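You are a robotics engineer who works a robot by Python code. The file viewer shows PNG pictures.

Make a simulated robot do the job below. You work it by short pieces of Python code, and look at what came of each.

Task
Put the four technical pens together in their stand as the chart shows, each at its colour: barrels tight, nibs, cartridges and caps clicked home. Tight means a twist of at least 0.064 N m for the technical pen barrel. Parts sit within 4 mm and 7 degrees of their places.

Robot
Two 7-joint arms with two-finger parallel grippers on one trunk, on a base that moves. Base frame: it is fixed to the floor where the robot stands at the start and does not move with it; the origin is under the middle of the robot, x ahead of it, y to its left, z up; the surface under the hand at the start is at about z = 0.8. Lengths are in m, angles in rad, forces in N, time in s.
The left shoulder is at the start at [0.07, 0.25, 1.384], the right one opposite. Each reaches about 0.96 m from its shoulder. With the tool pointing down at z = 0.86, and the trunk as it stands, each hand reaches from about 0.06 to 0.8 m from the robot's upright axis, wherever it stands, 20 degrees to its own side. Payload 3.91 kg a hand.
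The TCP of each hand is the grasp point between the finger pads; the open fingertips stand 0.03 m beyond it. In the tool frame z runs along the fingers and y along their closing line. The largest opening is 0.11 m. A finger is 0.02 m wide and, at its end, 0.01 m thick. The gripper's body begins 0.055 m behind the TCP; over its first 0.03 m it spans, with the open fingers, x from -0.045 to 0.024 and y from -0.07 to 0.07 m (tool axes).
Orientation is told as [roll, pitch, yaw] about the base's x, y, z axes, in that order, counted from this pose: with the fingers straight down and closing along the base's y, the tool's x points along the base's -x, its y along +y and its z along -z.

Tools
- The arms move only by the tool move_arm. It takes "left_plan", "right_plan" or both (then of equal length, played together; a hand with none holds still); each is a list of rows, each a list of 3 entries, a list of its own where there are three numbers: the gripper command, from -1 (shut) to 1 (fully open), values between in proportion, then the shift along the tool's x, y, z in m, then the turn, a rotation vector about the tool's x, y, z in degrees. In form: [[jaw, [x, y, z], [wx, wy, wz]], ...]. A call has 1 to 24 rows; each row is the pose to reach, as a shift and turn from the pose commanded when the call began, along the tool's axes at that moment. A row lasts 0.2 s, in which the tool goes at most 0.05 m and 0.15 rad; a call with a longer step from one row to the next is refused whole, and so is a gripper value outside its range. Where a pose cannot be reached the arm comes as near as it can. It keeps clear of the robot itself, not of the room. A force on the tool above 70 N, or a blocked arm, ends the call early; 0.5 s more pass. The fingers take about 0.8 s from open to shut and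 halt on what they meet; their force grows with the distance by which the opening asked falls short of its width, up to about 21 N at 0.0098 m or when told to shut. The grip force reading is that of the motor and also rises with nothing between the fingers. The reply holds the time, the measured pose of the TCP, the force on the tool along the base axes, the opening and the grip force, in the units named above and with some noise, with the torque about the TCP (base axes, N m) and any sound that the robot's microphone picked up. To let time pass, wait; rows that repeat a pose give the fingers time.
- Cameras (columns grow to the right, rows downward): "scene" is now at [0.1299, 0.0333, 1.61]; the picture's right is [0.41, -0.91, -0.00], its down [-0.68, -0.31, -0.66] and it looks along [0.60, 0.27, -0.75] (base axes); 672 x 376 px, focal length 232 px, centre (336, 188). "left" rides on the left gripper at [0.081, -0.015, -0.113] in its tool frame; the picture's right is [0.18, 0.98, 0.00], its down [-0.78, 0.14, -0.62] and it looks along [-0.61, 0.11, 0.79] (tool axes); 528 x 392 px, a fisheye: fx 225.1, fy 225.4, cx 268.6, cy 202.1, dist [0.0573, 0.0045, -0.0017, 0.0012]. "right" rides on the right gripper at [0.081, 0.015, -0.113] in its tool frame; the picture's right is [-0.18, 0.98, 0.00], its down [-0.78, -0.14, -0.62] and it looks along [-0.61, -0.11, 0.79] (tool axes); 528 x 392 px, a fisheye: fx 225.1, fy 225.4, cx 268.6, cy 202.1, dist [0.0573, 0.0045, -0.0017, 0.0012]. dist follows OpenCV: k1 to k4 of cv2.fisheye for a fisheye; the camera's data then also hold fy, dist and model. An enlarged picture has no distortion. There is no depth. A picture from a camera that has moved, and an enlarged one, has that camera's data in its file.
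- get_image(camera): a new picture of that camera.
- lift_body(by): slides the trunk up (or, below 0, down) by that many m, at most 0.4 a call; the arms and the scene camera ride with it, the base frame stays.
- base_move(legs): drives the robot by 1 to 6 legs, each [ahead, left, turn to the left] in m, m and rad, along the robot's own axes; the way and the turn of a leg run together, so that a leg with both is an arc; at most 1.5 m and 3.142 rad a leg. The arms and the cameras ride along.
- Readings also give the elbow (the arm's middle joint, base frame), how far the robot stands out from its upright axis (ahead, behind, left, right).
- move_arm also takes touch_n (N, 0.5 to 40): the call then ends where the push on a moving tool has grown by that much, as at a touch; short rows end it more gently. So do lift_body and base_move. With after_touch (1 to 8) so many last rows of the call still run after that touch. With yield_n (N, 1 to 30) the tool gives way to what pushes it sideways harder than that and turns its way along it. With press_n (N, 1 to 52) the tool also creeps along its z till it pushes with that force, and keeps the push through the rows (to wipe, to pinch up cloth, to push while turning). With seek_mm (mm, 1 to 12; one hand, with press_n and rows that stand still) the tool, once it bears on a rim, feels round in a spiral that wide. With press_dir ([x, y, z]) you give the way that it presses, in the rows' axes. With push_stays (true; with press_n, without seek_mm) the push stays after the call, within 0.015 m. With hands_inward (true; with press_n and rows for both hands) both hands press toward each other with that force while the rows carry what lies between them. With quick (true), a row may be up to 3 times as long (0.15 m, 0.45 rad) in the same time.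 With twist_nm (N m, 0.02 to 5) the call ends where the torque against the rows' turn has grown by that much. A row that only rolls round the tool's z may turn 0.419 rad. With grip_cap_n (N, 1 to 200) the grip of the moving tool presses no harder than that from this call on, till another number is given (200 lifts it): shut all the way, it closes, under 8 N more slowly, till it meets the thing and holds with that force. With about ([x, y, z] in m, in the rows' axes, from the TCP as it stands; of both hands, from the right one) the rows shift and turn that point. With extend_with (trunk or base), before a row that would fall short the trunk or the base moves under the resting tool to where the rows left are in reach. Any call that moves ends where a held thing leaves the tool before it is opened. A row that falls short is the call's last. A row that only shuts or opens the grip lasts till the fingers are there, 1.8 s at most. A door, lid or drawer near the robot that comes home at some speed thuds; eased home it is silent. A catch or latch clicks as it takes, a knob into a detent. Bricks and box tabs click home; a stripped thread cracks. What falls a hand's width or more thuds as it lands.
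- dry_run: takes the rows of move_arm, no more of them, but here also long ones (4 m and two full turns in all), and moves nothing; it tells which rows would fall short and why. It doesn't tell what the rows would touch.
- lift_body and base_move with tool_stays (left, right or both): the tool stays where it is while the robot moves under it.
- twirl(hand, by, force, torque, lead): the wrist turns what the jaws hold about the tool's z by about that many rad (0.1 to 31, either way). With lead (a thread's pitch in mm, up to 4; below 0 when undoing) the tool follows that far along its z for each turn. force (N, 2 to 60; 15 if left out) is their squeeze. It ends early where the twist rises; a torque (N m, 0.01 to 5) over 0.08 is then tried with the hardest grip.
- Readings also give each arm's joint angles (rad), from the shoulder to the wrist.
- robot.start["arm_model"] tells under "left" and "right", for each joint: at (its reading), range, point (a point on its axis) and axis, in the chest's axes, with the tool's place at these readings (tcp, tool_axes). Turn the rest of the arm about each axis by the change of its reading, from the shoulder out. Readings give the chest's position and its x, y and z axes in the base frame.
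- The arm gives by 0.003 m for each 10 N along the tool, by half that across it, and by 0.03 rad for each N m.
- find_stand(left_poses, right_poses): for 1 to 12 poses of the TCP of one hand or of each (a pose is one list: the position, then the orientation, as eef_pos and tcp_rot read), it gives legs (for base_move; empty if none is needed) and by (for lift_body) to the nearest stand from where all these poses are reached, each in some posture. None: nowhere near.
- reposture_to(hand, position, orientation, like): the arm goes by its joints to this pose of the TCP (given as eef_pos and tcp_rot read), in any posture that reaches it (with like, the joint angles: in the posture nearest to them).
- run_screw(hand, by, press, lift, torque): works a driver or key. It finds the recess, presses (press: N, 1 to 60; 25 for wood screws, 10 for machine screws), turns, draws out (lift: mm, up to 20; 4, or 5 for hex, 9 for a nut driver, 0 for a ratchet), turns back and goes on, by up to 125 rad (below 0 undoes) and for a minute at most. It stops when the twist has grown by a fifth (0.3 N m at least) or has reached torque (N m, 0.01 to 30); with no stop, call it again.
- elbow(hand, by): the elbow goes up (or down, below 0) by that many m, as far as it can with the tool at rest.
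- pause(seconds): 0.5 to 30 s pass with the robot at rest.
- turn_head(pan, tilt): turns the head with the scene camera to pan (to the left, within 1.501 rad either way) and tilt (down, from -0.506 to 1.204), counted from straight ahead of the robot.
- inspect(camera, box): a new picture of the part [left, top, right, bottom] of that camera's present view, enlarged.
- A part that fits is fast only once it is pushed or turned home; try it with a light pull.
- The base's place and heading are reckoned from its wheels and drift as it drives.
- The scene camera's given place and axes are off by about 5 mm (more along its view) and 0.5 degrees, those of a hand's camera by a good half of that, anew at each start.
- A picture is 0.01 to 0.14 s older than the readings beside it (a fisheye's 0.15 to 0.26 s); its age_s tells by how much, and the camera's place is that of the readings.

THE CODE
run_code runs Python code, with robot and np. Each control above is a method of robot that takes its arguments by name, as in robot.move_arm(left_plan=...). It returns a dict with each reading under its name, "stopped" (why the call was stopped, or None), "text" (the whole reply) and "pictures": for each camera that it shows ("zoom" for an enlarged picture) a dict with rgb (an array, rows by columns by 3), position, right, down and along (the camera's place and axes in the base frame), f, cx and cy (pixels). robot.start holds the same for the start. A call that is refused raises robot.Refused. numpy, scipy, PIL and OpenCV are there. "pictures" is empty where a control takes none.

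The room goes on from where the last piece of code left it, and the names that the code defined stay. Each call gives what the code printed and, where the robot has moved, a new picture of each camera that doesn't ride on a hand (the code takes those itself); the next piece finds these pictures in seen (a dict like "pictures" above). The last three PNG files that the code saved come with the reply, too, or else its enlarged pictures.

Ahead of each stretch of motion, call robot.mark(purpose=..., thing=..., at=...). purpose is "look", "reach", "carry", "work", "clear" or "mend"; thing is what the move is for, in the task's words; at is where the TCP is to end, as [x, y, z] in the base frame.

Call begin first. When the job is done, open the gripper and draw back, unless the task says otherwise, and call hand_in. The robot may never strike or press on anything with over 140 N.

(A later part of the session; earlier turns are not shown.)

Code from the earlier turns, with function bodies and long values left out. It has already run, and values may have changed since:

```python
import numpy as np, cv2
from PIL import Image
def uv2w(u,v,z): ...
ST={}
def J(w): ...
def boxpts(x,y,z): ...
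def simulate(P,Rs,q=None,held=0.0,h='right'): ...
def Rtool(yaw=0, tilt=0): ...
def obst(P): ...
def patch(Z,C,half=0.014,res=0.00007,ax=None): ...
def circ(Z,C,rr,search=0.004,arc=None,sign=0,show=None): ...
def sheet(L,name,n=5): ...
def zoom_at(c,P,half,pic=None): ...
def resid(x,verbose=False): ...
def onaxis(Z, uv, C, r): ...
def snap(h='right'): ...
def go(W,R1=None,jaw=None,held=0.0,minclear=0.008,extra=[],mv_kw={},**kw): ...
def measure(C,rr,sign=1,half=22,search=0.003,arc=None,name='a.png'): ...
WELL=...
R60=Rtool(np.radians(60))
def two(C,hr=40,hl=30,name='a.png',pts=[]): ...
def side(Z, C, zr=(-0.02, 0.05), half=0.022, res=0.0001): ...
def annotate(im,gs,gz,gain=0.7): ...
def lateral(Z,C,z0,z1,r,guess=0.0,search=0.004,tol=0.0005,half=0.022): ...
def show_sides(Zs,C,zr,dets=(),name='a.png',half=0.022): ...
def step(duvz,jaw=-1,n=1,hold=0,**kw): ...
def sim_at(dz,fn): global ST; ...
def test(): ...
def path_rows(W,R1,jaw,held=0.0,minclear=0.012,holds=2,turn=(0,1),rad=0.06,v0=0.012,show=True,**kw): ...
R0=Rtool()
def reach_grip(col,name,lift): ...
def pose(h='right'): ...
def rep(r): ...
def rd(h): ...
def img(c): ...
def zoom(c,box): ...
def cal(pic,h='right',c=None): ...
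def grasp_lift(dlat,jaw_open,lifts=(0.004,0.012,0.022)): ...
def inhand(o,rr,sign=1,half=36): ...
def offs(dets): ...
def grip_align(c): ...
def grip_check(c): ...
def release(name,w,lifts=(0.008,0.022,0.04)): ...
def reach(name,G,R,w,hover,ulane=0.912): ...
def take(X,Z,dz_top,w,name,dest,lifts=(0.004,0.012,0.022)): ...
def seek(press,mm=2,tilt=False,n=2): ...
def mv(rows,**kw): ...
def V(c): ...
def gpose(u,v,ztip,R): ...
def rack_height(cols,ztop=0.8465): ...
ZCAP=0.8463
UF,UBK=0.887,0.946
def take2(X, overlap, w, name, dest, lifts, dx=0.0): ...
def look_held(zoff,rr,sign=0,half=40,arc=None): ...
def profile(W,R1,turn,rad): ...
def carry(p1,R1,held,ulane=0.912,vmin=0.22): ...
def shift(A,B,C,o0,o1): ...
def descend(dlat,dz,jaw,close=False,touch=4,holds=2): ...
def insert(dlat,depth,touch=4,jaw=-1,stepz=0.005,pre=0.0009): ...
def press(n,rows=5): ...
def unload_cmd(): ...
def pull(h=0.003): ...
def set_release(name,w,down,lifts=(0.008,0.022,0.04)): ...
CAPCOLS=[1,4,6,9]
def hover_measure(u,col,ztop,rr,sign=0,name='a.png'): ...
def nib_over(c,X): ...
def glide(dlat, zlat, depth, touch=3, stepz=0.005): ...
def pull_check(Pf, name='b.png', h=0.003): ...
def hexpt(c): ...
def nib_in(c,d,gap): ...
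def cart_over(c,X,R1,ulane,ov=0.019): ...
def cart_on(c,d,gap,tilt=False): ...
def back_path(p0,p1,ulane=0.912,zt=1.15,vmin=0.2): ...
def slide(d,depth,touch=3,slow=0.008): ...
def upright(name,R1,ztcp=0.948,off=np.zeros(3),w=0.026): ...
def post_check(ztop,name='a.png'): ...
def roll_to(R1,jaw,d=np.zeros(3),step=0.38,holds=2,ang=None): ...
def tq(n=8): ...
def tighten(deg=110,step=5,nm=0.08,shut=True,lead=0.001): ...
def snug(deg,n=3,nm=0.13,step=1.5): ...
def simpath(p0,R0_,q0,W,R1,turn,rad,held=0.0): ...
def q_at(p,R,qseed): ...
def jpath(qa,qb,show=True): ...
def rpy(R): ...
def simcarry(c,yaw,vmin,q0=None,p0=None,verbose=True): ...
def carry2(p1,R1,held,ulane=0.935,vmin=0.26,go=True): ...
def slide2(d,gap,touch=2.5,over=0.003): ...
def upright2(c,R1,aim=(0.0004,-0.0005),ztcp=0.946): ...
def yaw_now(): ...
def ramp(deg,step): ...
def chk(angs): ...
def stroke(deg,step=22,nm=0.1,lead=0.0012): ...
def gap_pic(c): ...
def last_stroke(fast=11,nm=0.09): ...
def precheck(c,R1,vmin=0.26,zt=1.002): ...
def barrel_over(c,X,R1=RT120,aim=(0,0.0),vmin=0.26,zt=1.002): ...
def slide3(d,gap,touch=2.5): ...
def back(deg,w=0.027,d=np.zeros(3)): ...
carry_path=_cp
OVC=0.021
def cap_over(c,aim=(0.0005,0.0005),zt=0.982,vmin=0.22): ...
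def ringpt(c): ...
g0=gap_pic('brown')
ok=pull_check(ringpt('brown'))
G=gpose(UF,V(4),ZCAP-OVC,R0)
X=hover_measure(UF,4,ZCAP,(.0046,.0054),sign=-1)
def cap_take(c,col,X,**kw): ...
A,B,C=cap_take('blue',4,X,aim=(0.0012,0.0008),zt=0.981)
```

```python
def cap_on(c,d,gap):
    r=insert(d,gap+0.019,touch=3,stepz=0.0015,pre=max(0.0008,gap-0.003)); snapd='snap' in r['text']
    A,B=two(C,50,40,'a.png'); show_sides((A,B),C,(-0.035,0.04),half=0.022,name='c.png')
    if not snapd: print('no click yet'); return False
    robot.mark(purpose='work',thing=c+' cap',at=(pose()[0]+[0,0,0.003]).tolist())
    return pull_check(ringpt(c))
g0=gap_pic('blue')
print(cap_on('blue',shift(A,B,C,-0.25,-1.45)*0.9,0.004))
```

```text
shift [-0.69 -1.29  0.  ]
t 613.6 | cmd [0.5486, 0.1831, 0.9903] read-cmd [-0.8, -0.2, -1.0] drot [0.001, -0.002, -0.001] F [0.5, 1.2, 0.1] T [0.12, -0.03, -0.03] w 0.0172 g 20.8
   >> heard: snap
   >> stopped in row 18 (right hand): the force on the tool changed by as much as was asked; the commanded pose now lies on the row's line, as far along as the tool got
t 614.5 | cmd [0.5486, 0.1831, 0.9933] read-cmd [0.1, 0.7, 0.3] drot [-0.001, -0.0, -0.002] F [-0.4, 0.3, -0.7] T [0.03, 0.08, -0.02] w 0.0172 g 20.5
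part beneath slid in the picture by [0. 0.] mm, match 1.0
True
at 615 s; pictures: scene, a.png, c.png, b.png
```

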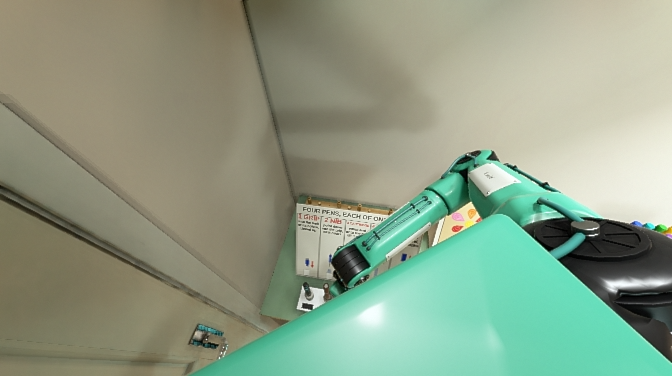

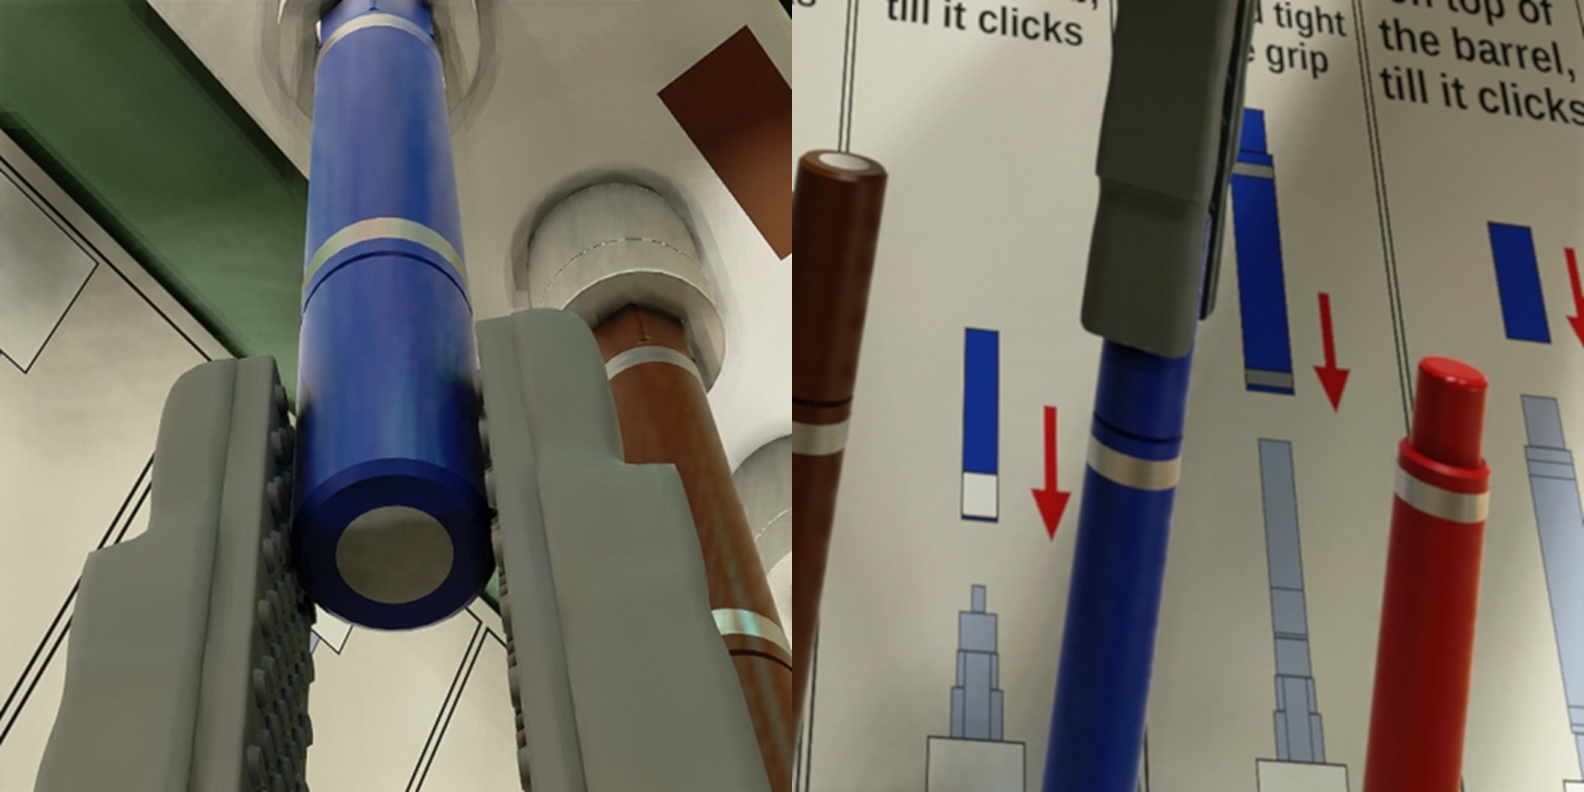

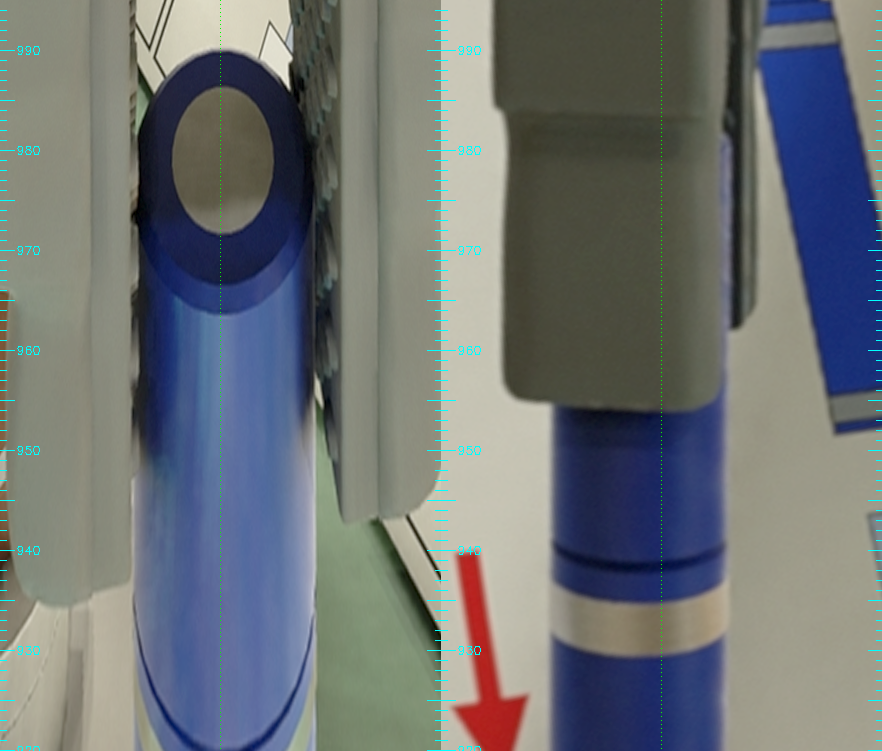

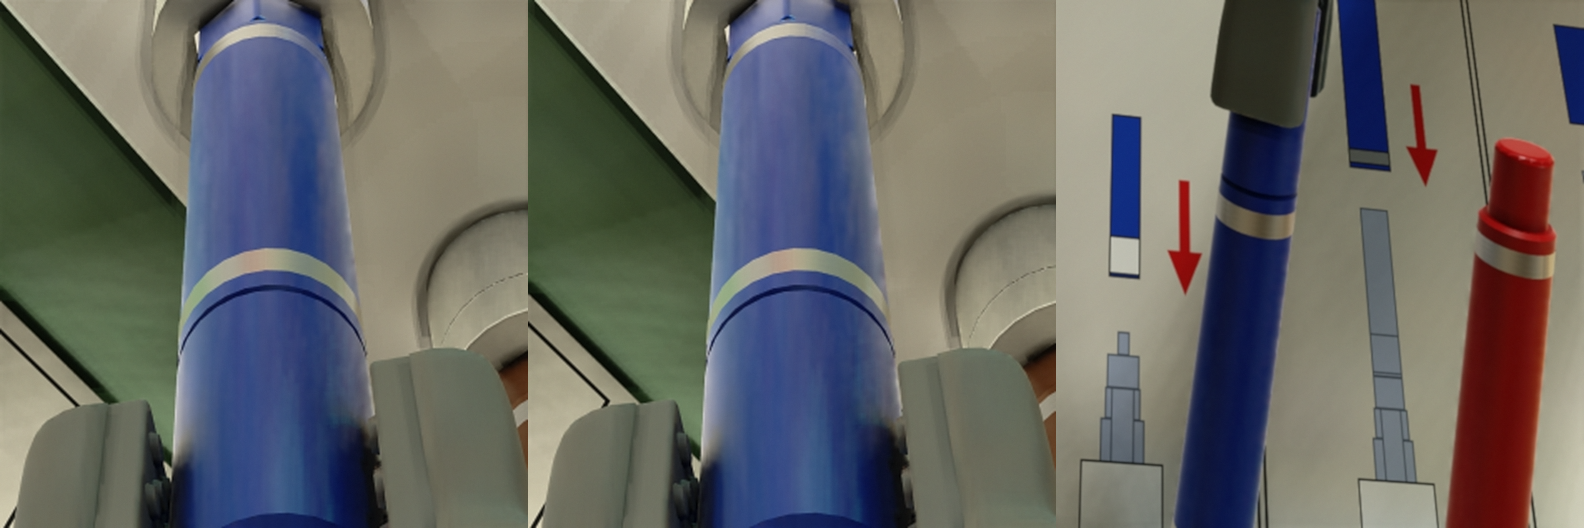

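```python
g1=gap_pic('blue')
G=gpose(UF,V(9),ZCAP-OVC,R0)
p,R=pose(); p1=p+[0,0,0.03]; q1=simulate([p1],[R])[0]
q,s,m=simpath(p1,R,q1,back_path(p1,G+[0,0,OVC+0.011],0.914),R0,(0.08,0.55),[0.025,0.06,0.06,0.06,0.025]); print(np.round(q,2),s)
q2,s2,m2=simulate([G+[0,0,0.02],G],[R0,R0],q=q); print(np.round(q2,2),s2); assert min(m,m2)>0.015
r=set_release('blue cap',0.03,0.0035,lifts=(0.006,0.018,0.034))
r=reach('red cap',G,R0,0.03,OVC+0.011,ulane=0.914)
X=hover_measure(UF,9,ZCAP,(.0046,.0054),sign=-1)
Image.fromarray(np.hstack([g0,g1,gap_pic('blue')])).save('c.png')
```

```text
[ 0.96  0.19 -1.5   0.65  1.23 -1.08  1.16] upper:99w fore:27w wrist:29w body:23l cam:23c fing:46c held:48c lim:0.18
[ 0.93  0.09 -1.48  0.44  1.25 -1.01  1.04] upper:116c fore:20c wrist:50l body:23l cam:28c fing:68l held:90l lim:0.41
t 616.1 | cmd [0.5486, 0.1831, 1.0238] read-cmd [0.7, -1.2, 0.3] drot [-0.001, 0.0, -0.002] F [0.3, -0.3, -0.3] T [-0.02, 0.03, -0.01] w 0.0303 g 0.1
19 rows upper:99w fore:26w wrist:28w body:23l cam:24c fing:46c held:48c lim:0.18 q [0.96, 0.19, -1.49, 0.65, 1.22, -1.08, 1.16]
t 620.4 | cmd [0.887, 0.4143, 0.8873] read-cmd [-1.2, -0.3, -0.3] drot [0.001, 0.006, -0.001] F [0.4, 1.1, 0.3] T [0.01, 0.04, 0.01] w 0.0303 g 0.0
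[[0.8859, 0.2755, 0.8463], [0.8857, 0.4153, 0.8463]] scale 1.0025 -> rack is higher than assumed by 0.38 mm
top [0.8855 0.4153 0.8467] r 5.05 score 1.67 from fingertip [ -0.2   1.3 -10.3]
at 620 s; pictures: scene, a.png, c.png
```

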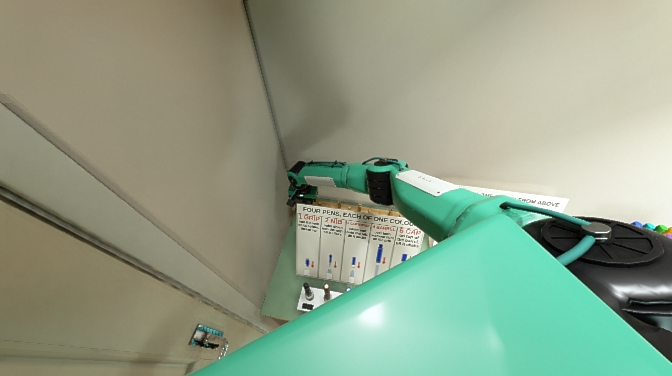

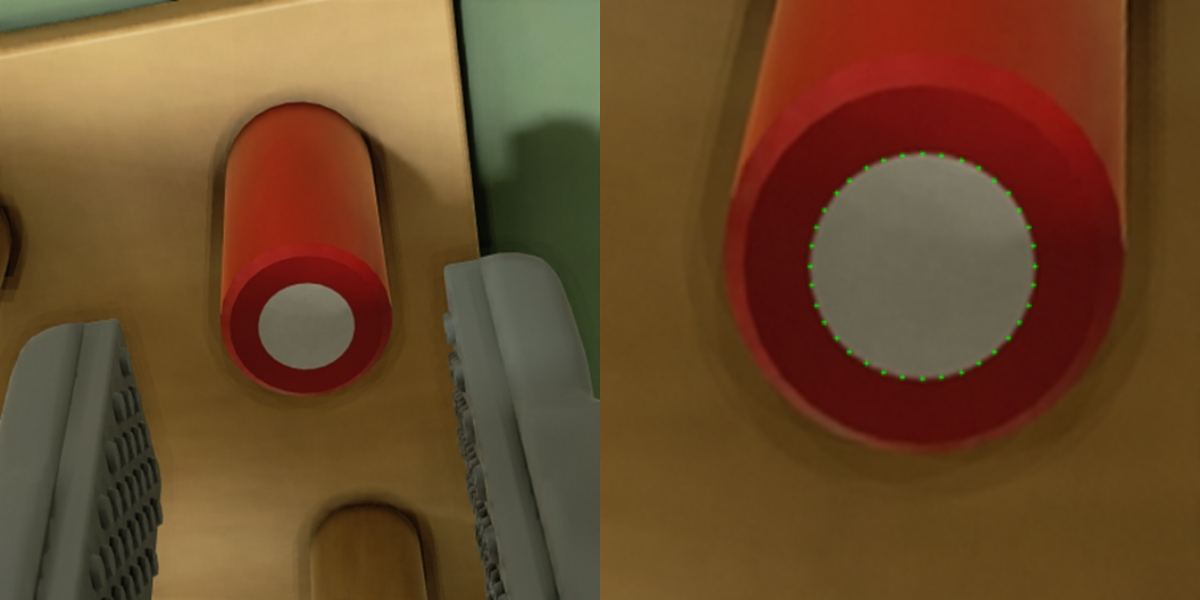

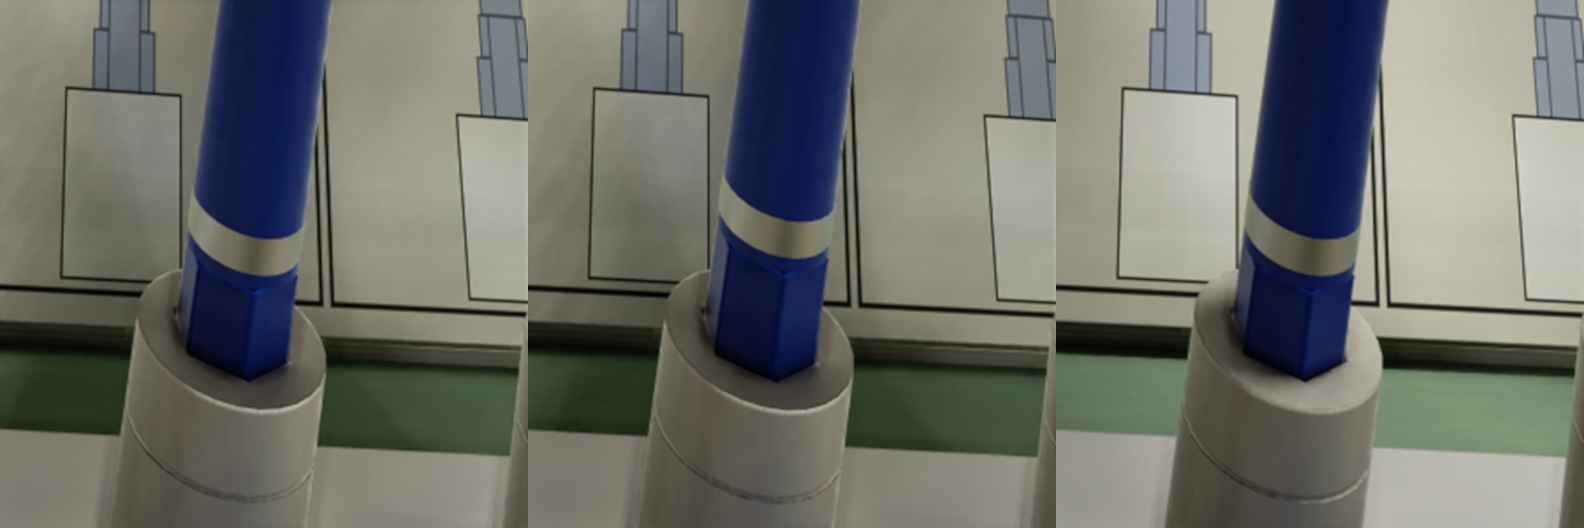

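```python
p,R=pose(); p3=gpose(*WELL['red'],0.982,R60)
q,s,m=simpath(p,R0,ST['right_joint angles'],carry_path(p,p3,0.05,0.914,0.22),R60,(0.42,0.92),[0.025,0.06,0.06,0.06,0.03],held=0.03); print(np.round(q,2),s); assert m>0.014 and float(s.split('lim:')[1])>0.04
A,B,C=cap_take('red',9,X,aim=(0.0008,0.0),zt=0.982)
```

```text
[ 0.8   0.93 -1.88  2.37  0.56 -1.34  1.23] upper:100w fore:27w wrist:29w body:23l cam:23c fing:52c held:25c lim:0.08
t 622.5 | cmd [0.8868, 0.4156, 0.856] read-cmd [-0.2, 0.3, -0.8] drot [0.001, 0.006, -0.001] F [0.0, 0.1, 0.0] T [-0.01, 0.01, -0.01] w 0.0303 g 0.1
t 623.9 | cmd [0.8868, 0.4156, 0.882] read-cmd [0.1, 0.8, -1.1] drot [0.001, 0.006, -0.001] F [0.9, -1.1, -0.6] T [-0.01, 0.03, -0.03] w 0.0173 g 21.1
held top from fingertip [ 0.08 -0.2  21.  ] r 5.12
20 rows upper:101w fore:26w wrist:28w body:22l cam:27c fing:52c held:27c lim:0.09 q [0.78, 0.93, -1.85, 2.36, 0.57, -1.35, 1.21]
t 628.4 | cmd [0.5488, 0.1175, 1.012] read-cmd [-1.3, -1.6, -2.8] drot [0.004, 0.001, -0.001] F [0.6, 0.6, -0.2] T [0.05, -0.02, 0.0] w 0.0173 g 21.0
at 628 s; pictures: scene, a.png, b.png, c.png
```

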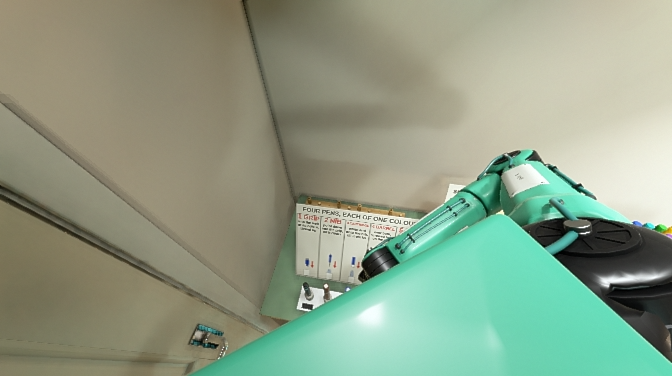

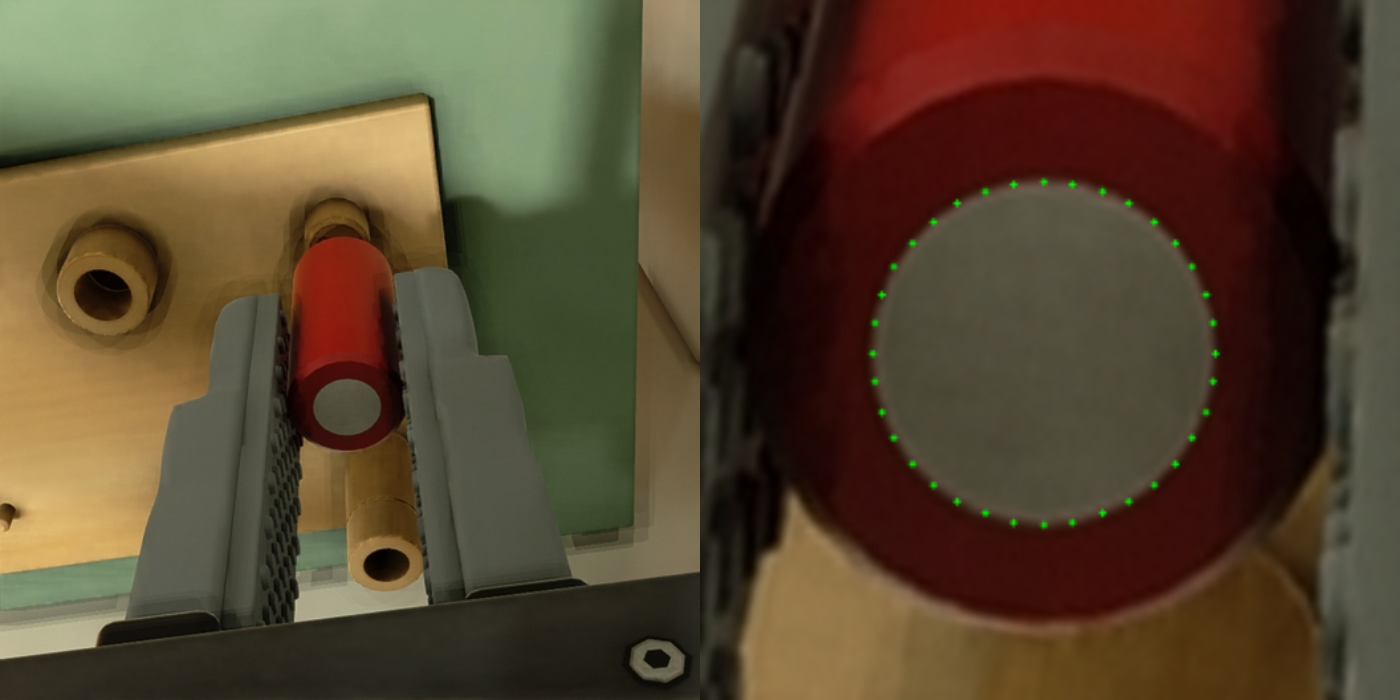

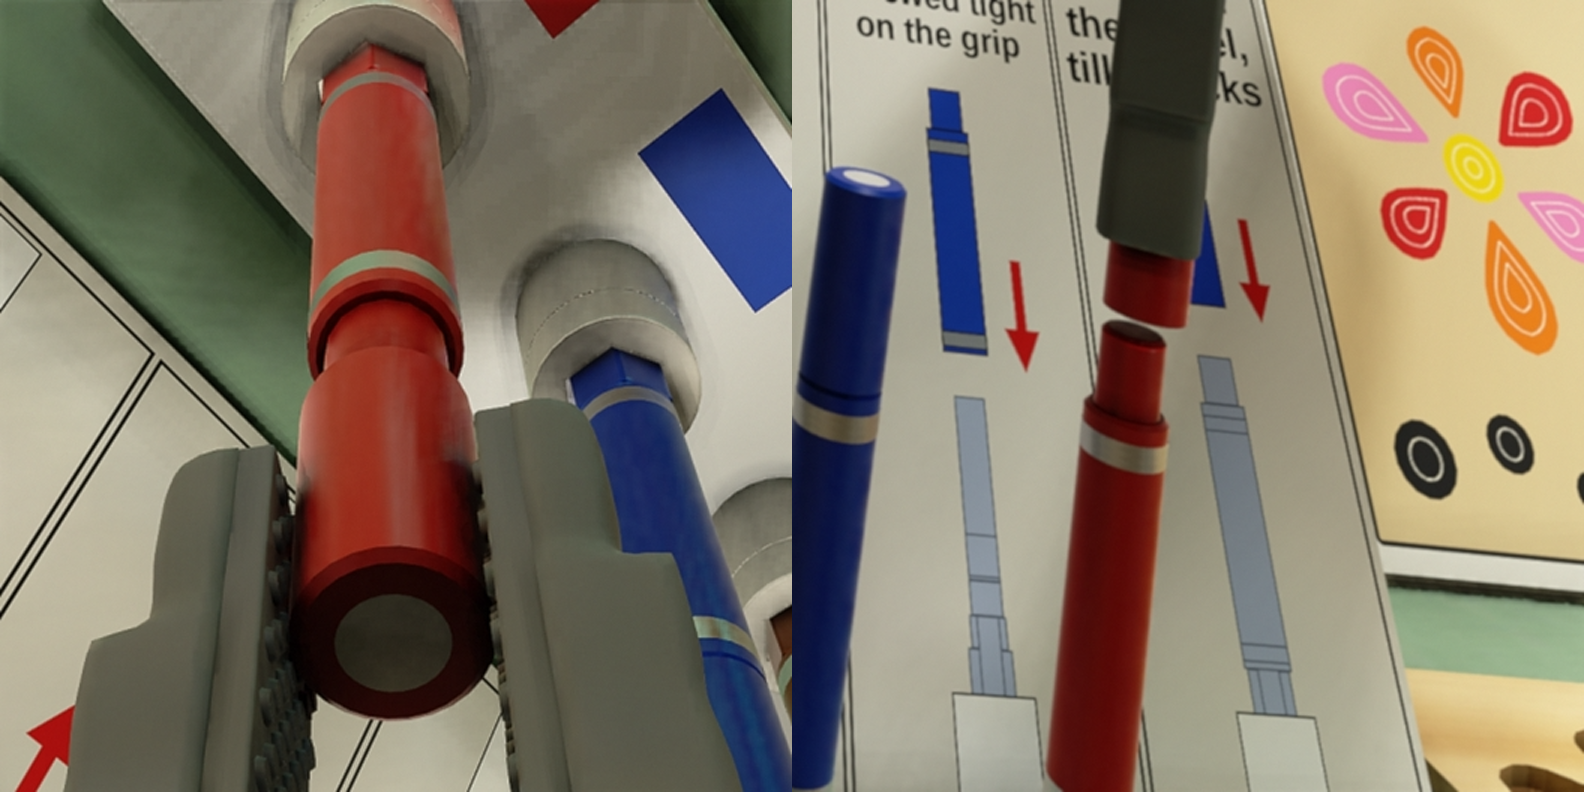

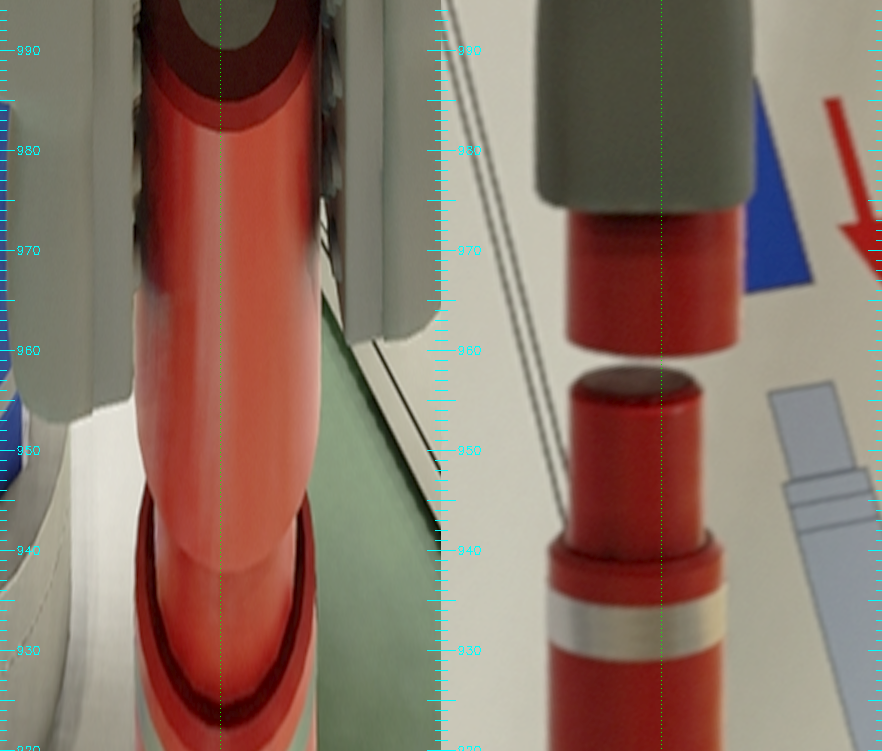

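```python
g0=gap_pic('red')
print(cap_on('red',shift(A,B,C,0.2,1.7)*0.9,0.0043)); g1=gap_pic('red')
```

```text
shift [0.87 1.46 0.  ]
t 632.5 | cmd [0.5496, 0.1188, 0.9887] read-cmd [-0.3, -0.8, -0.3] drot [0.002, 0.001, -0.001] F [-0.4, -0.1, 1.2] T [-0.06, 0.05, 0.0] w 0.0173 g 21.0
   >> heard: snap
t 633.8 | cmd [0.5496, 0.1188, 0.9924] read-cmd [0.1, -1.8, -0.8] drot [0.001, 0.003, -0.0] F [-1.3, 0.3, 0.6] T [-0.06, 0.11, 0.0] w 0.0173 g 21.8
part beneath slid in the picture by [-0.1   0.77] mm, match 0.81
True
at 634 s; pictures: scene, a.png, c.png, b.png
```

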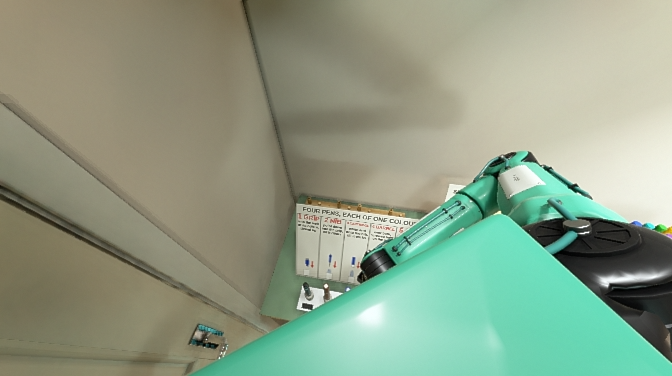

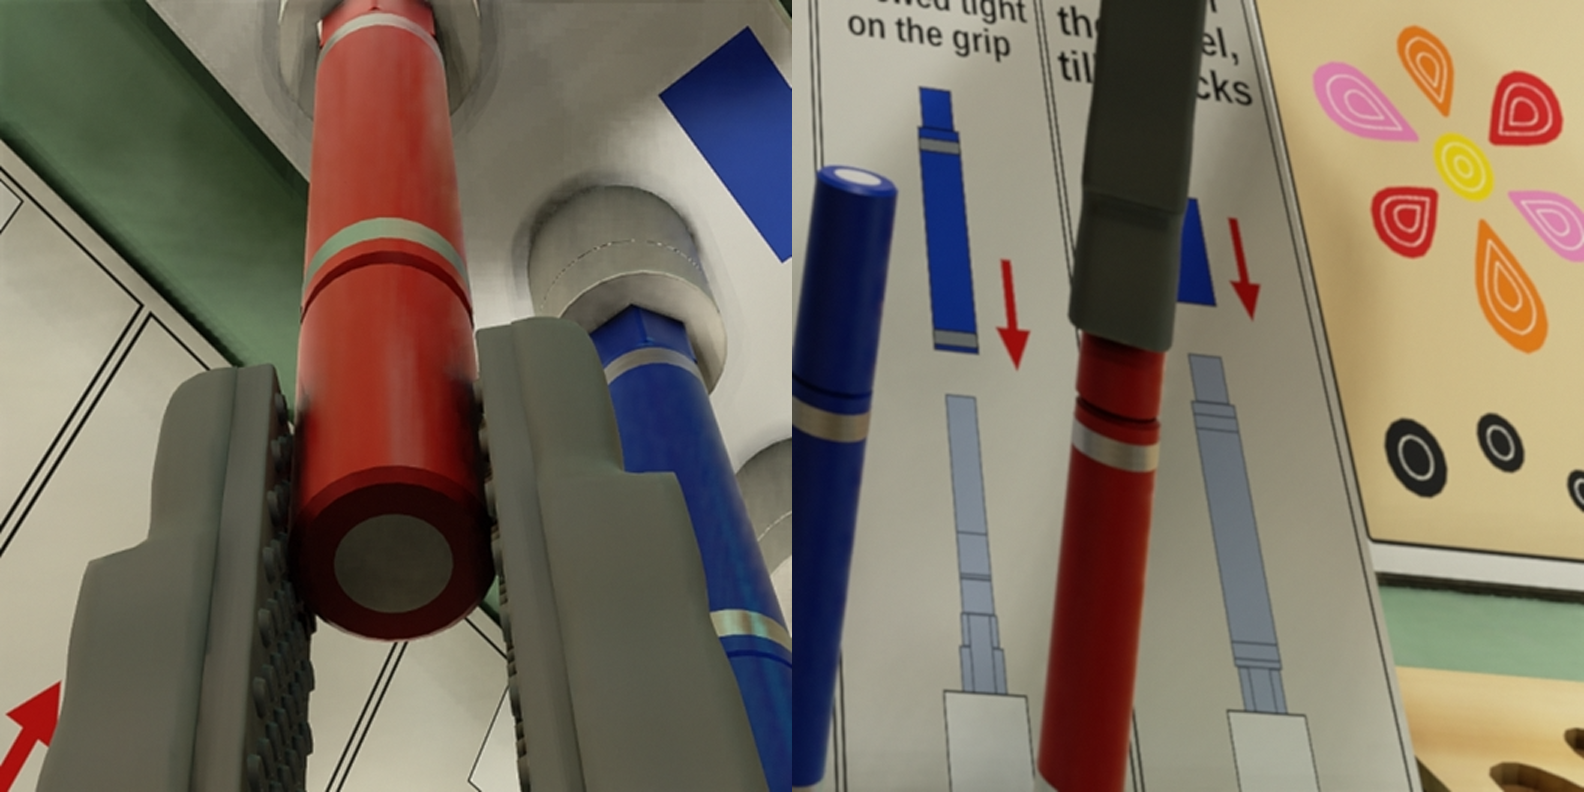

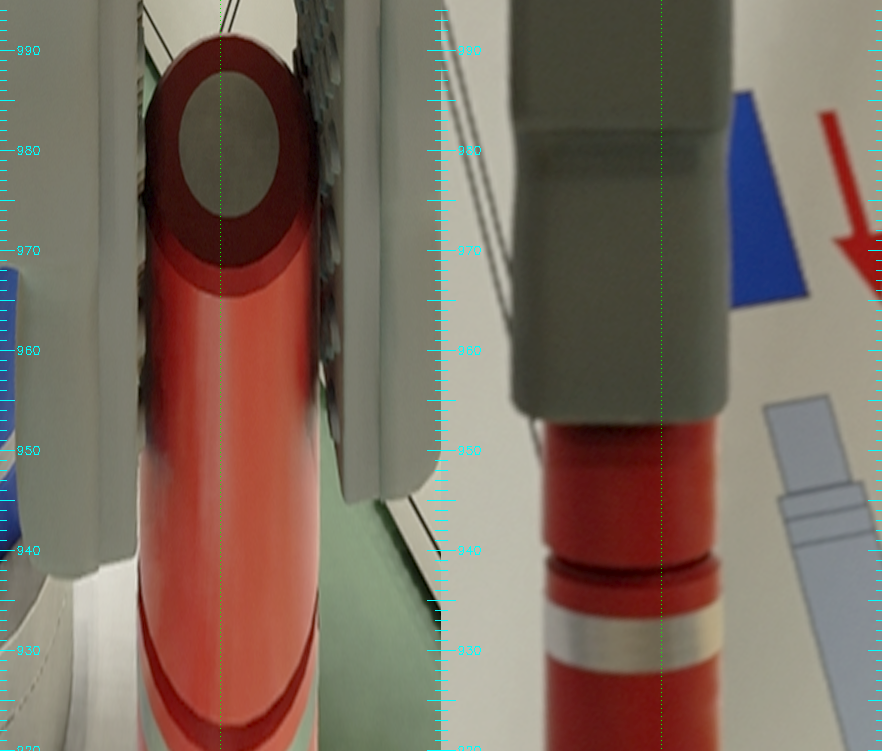

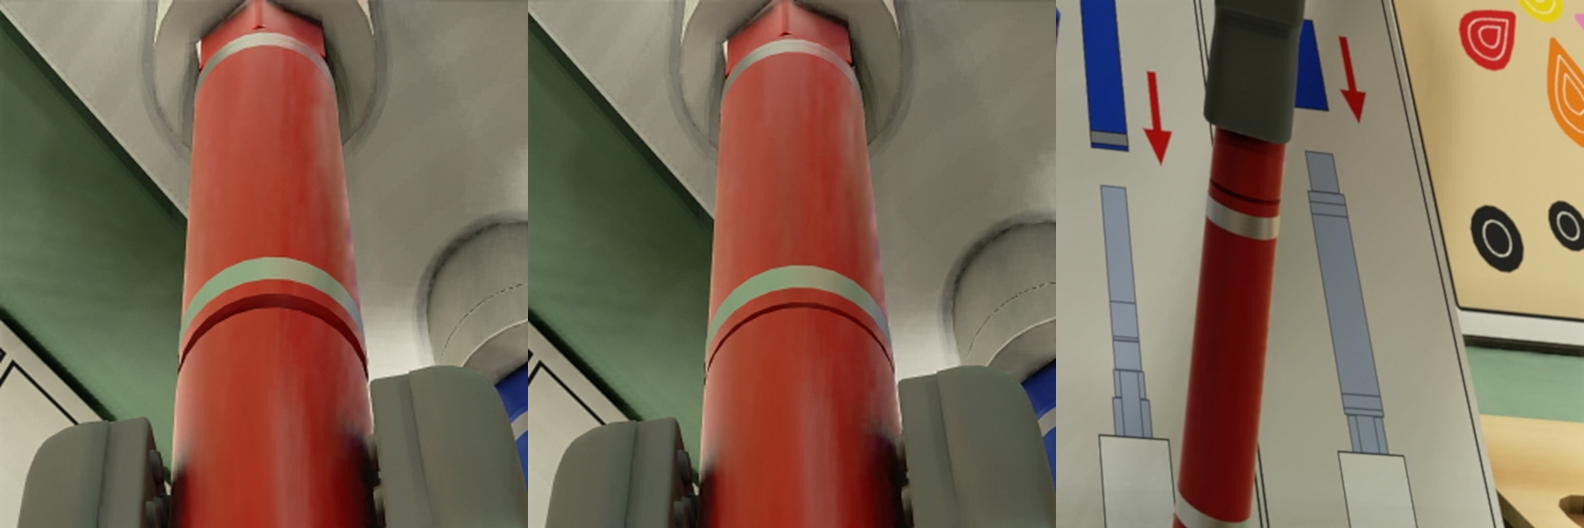

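```python
G=gpose(UF,V(6),ZCAP-OVC,R0)
p,R=pose(); p1=p+[0,0,0.03]; q1=simulate([p1],[R])[0]
q,s,m=simpath(p1,R,q1,back_path(p1,G+[0,0,OVC+0.011],0.914),R0,(0.08,0.55),[0.025,0.06,0.06,0.06,0.025]); print(np.round(q,2),s)
q2,s2,m2=simulate([G+[0,0,0.02],G],[R0,R0],q=q); print(np.round(q2,2),s2); assert min(m,m2)>0.015 and float(s.split('lim:')[1])>0.035
r=set_release('red cap',0.03,0.0042,lifts=(0.006,0.018,0.034))
r=reach('black cap',G,R0,0.03,OVC+0.011,ulane=0.914)
X=hover_measure(UF,6,ZCAP,(.0046,.0054),sign=-1)
Image.fromarray(np.hstack([g0,g1,gap_pic('red')])).save('c.png')
```

```text
[ 0.91  0.58 -1.55  1.13  1.18 -1.04  1.29] upper:108w fore:28w wrist:30w body:33w cam:21c fing:45c held:47c lim:0.08
[ 0.87  0.52 -1.55  1.02  1.18 -0.98  1.24] upper:116c fore:37c wrist:57w body:60w cam:27c fing:95w held:97w lim:0.92
t 635.5 | cmd [0.5496, 0.1188, 1.0222] read-cmd [1.4, 0.4, -1.0] drot [-0.001, 0.004, -0.0] F [0.6, -0.3, 1.2] T [0.01, 0.02, 0.01] w 0.0303 g 0.0
19 rows upper:108w fore:28w wrist:30w body:32w cam:21c fing:46c held:48c lim:0.08 q [0.9, 0.57, -1.54, 1.13, 1.17, -1.04, 1.29]
t 640.5 | cmd [0.887, 0.2763, 0.8873] read-cmd [0.9, 0.5, -0.9] drot [-0.001, -0.0, -0.001] F [0.1, 1.1, -0.8] T [-0.04, 0.0, -0.01] w 0.0303 g 0.1
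top [0.8869 0.2764 0.8463] r 5.09 score 2.06 from fingertip [ -1.   -0.3 -10.1]
at 641 s; pictures: scene, a.png, c.png
```

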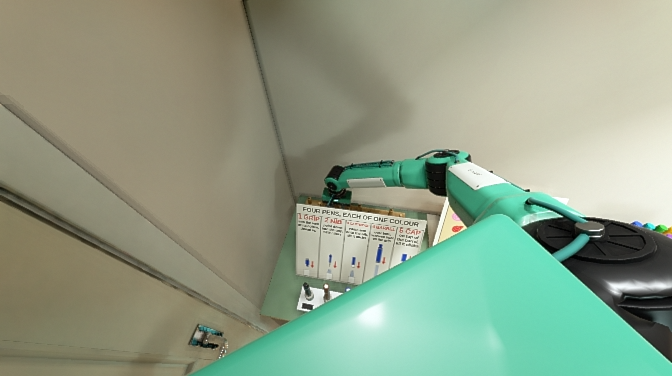

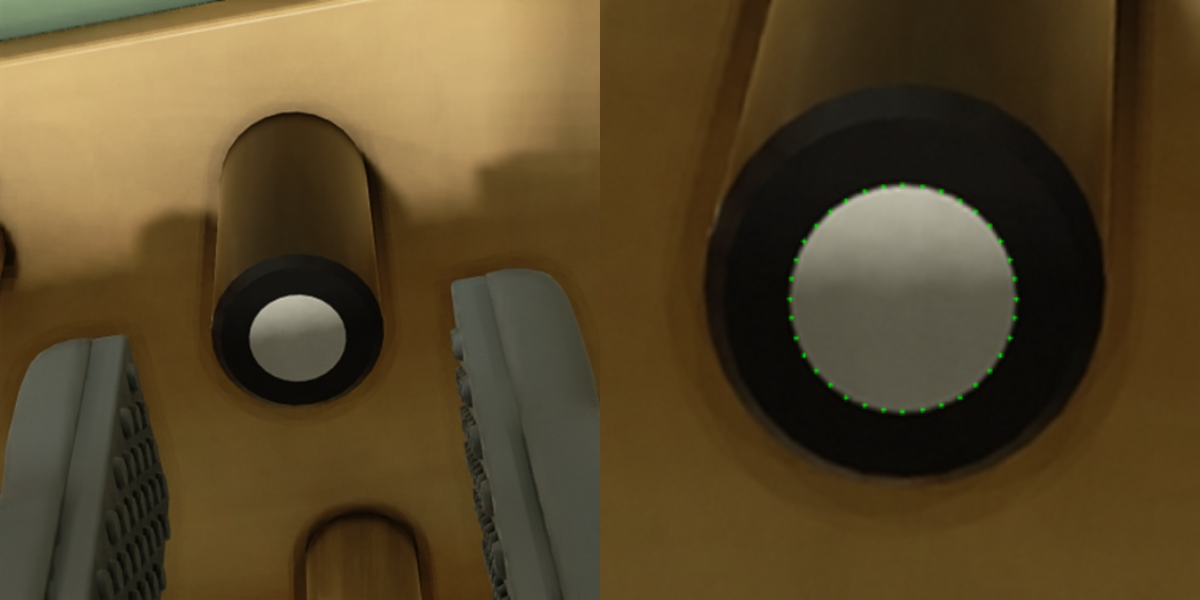

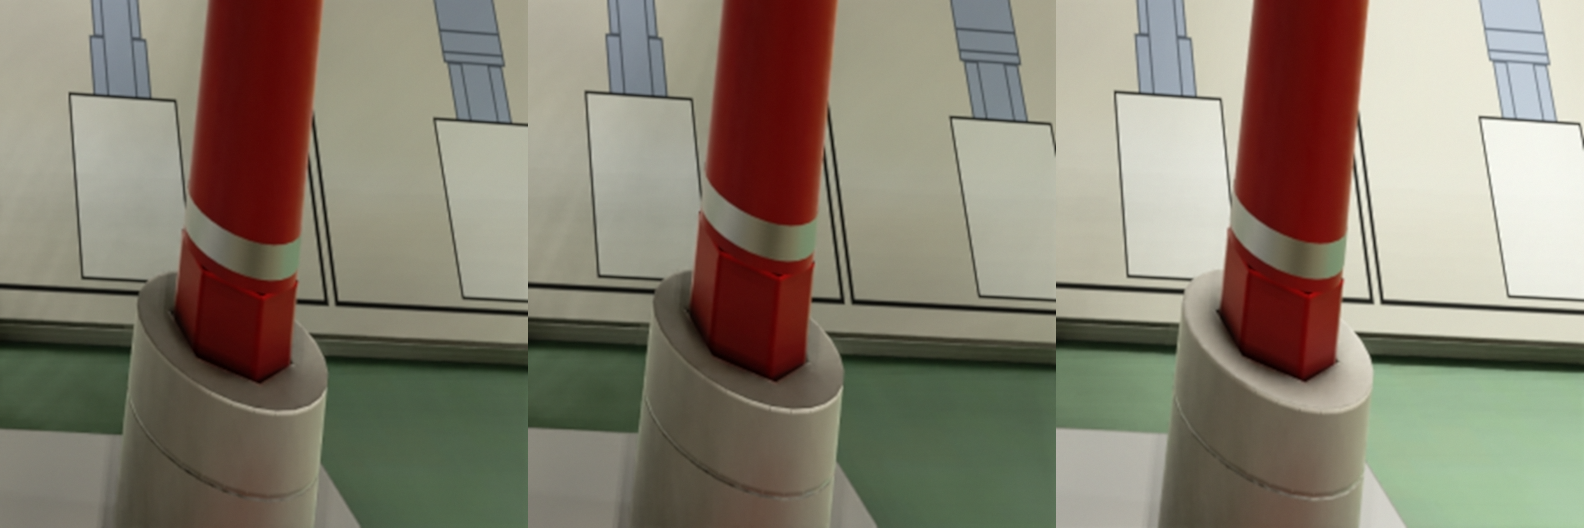

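```python
A,B,C=cap_take('black',6,X,aim=(0.001,0.0012),zt=0.982)
```

```text
t 642.3 | cmd [0.886, 0.276, 0.8562] read-cmd [0.7, 0.6, -1.0] drot [-0.001, 0.002, -0.001] F [0.1, 0.6, -0.6] T [-0.02, 0.01, 0.03] w 0.0303 g 0.0
t 643.7 | cmd [0.886, 0.276, 0.8822] read-cmd [-0.3, -1.0, -2.2] drot [-0.003, 0.001, -0.001] F [0.1, -0.3, -0.1] T [-0.01, 0.01, 0.0] w 0.0169 g 20.7
held top from fingertip [ 0.11 -0.11 21.  ] r 5.13
18 rows upper:100w fore:29w wrist:31w body:34w cam:22c fing:51c held:26c lim:0.43 q [0.98, 0.44, -1.79, 2.0, 0.88, -1.4, 1.27]
t 647.8 | cmd [0.549, 0.3167, 1.012] read-cmd [0.5, -0.0, -0.5] drot [0.002, 0.002, -0.0] F [-0.1, -0.1, 0.0] T [0.01, 0.01, 0.02] w 0.0169 g 20.7
at 648 s; pictures: scene, a.png, b.png, c.png
```

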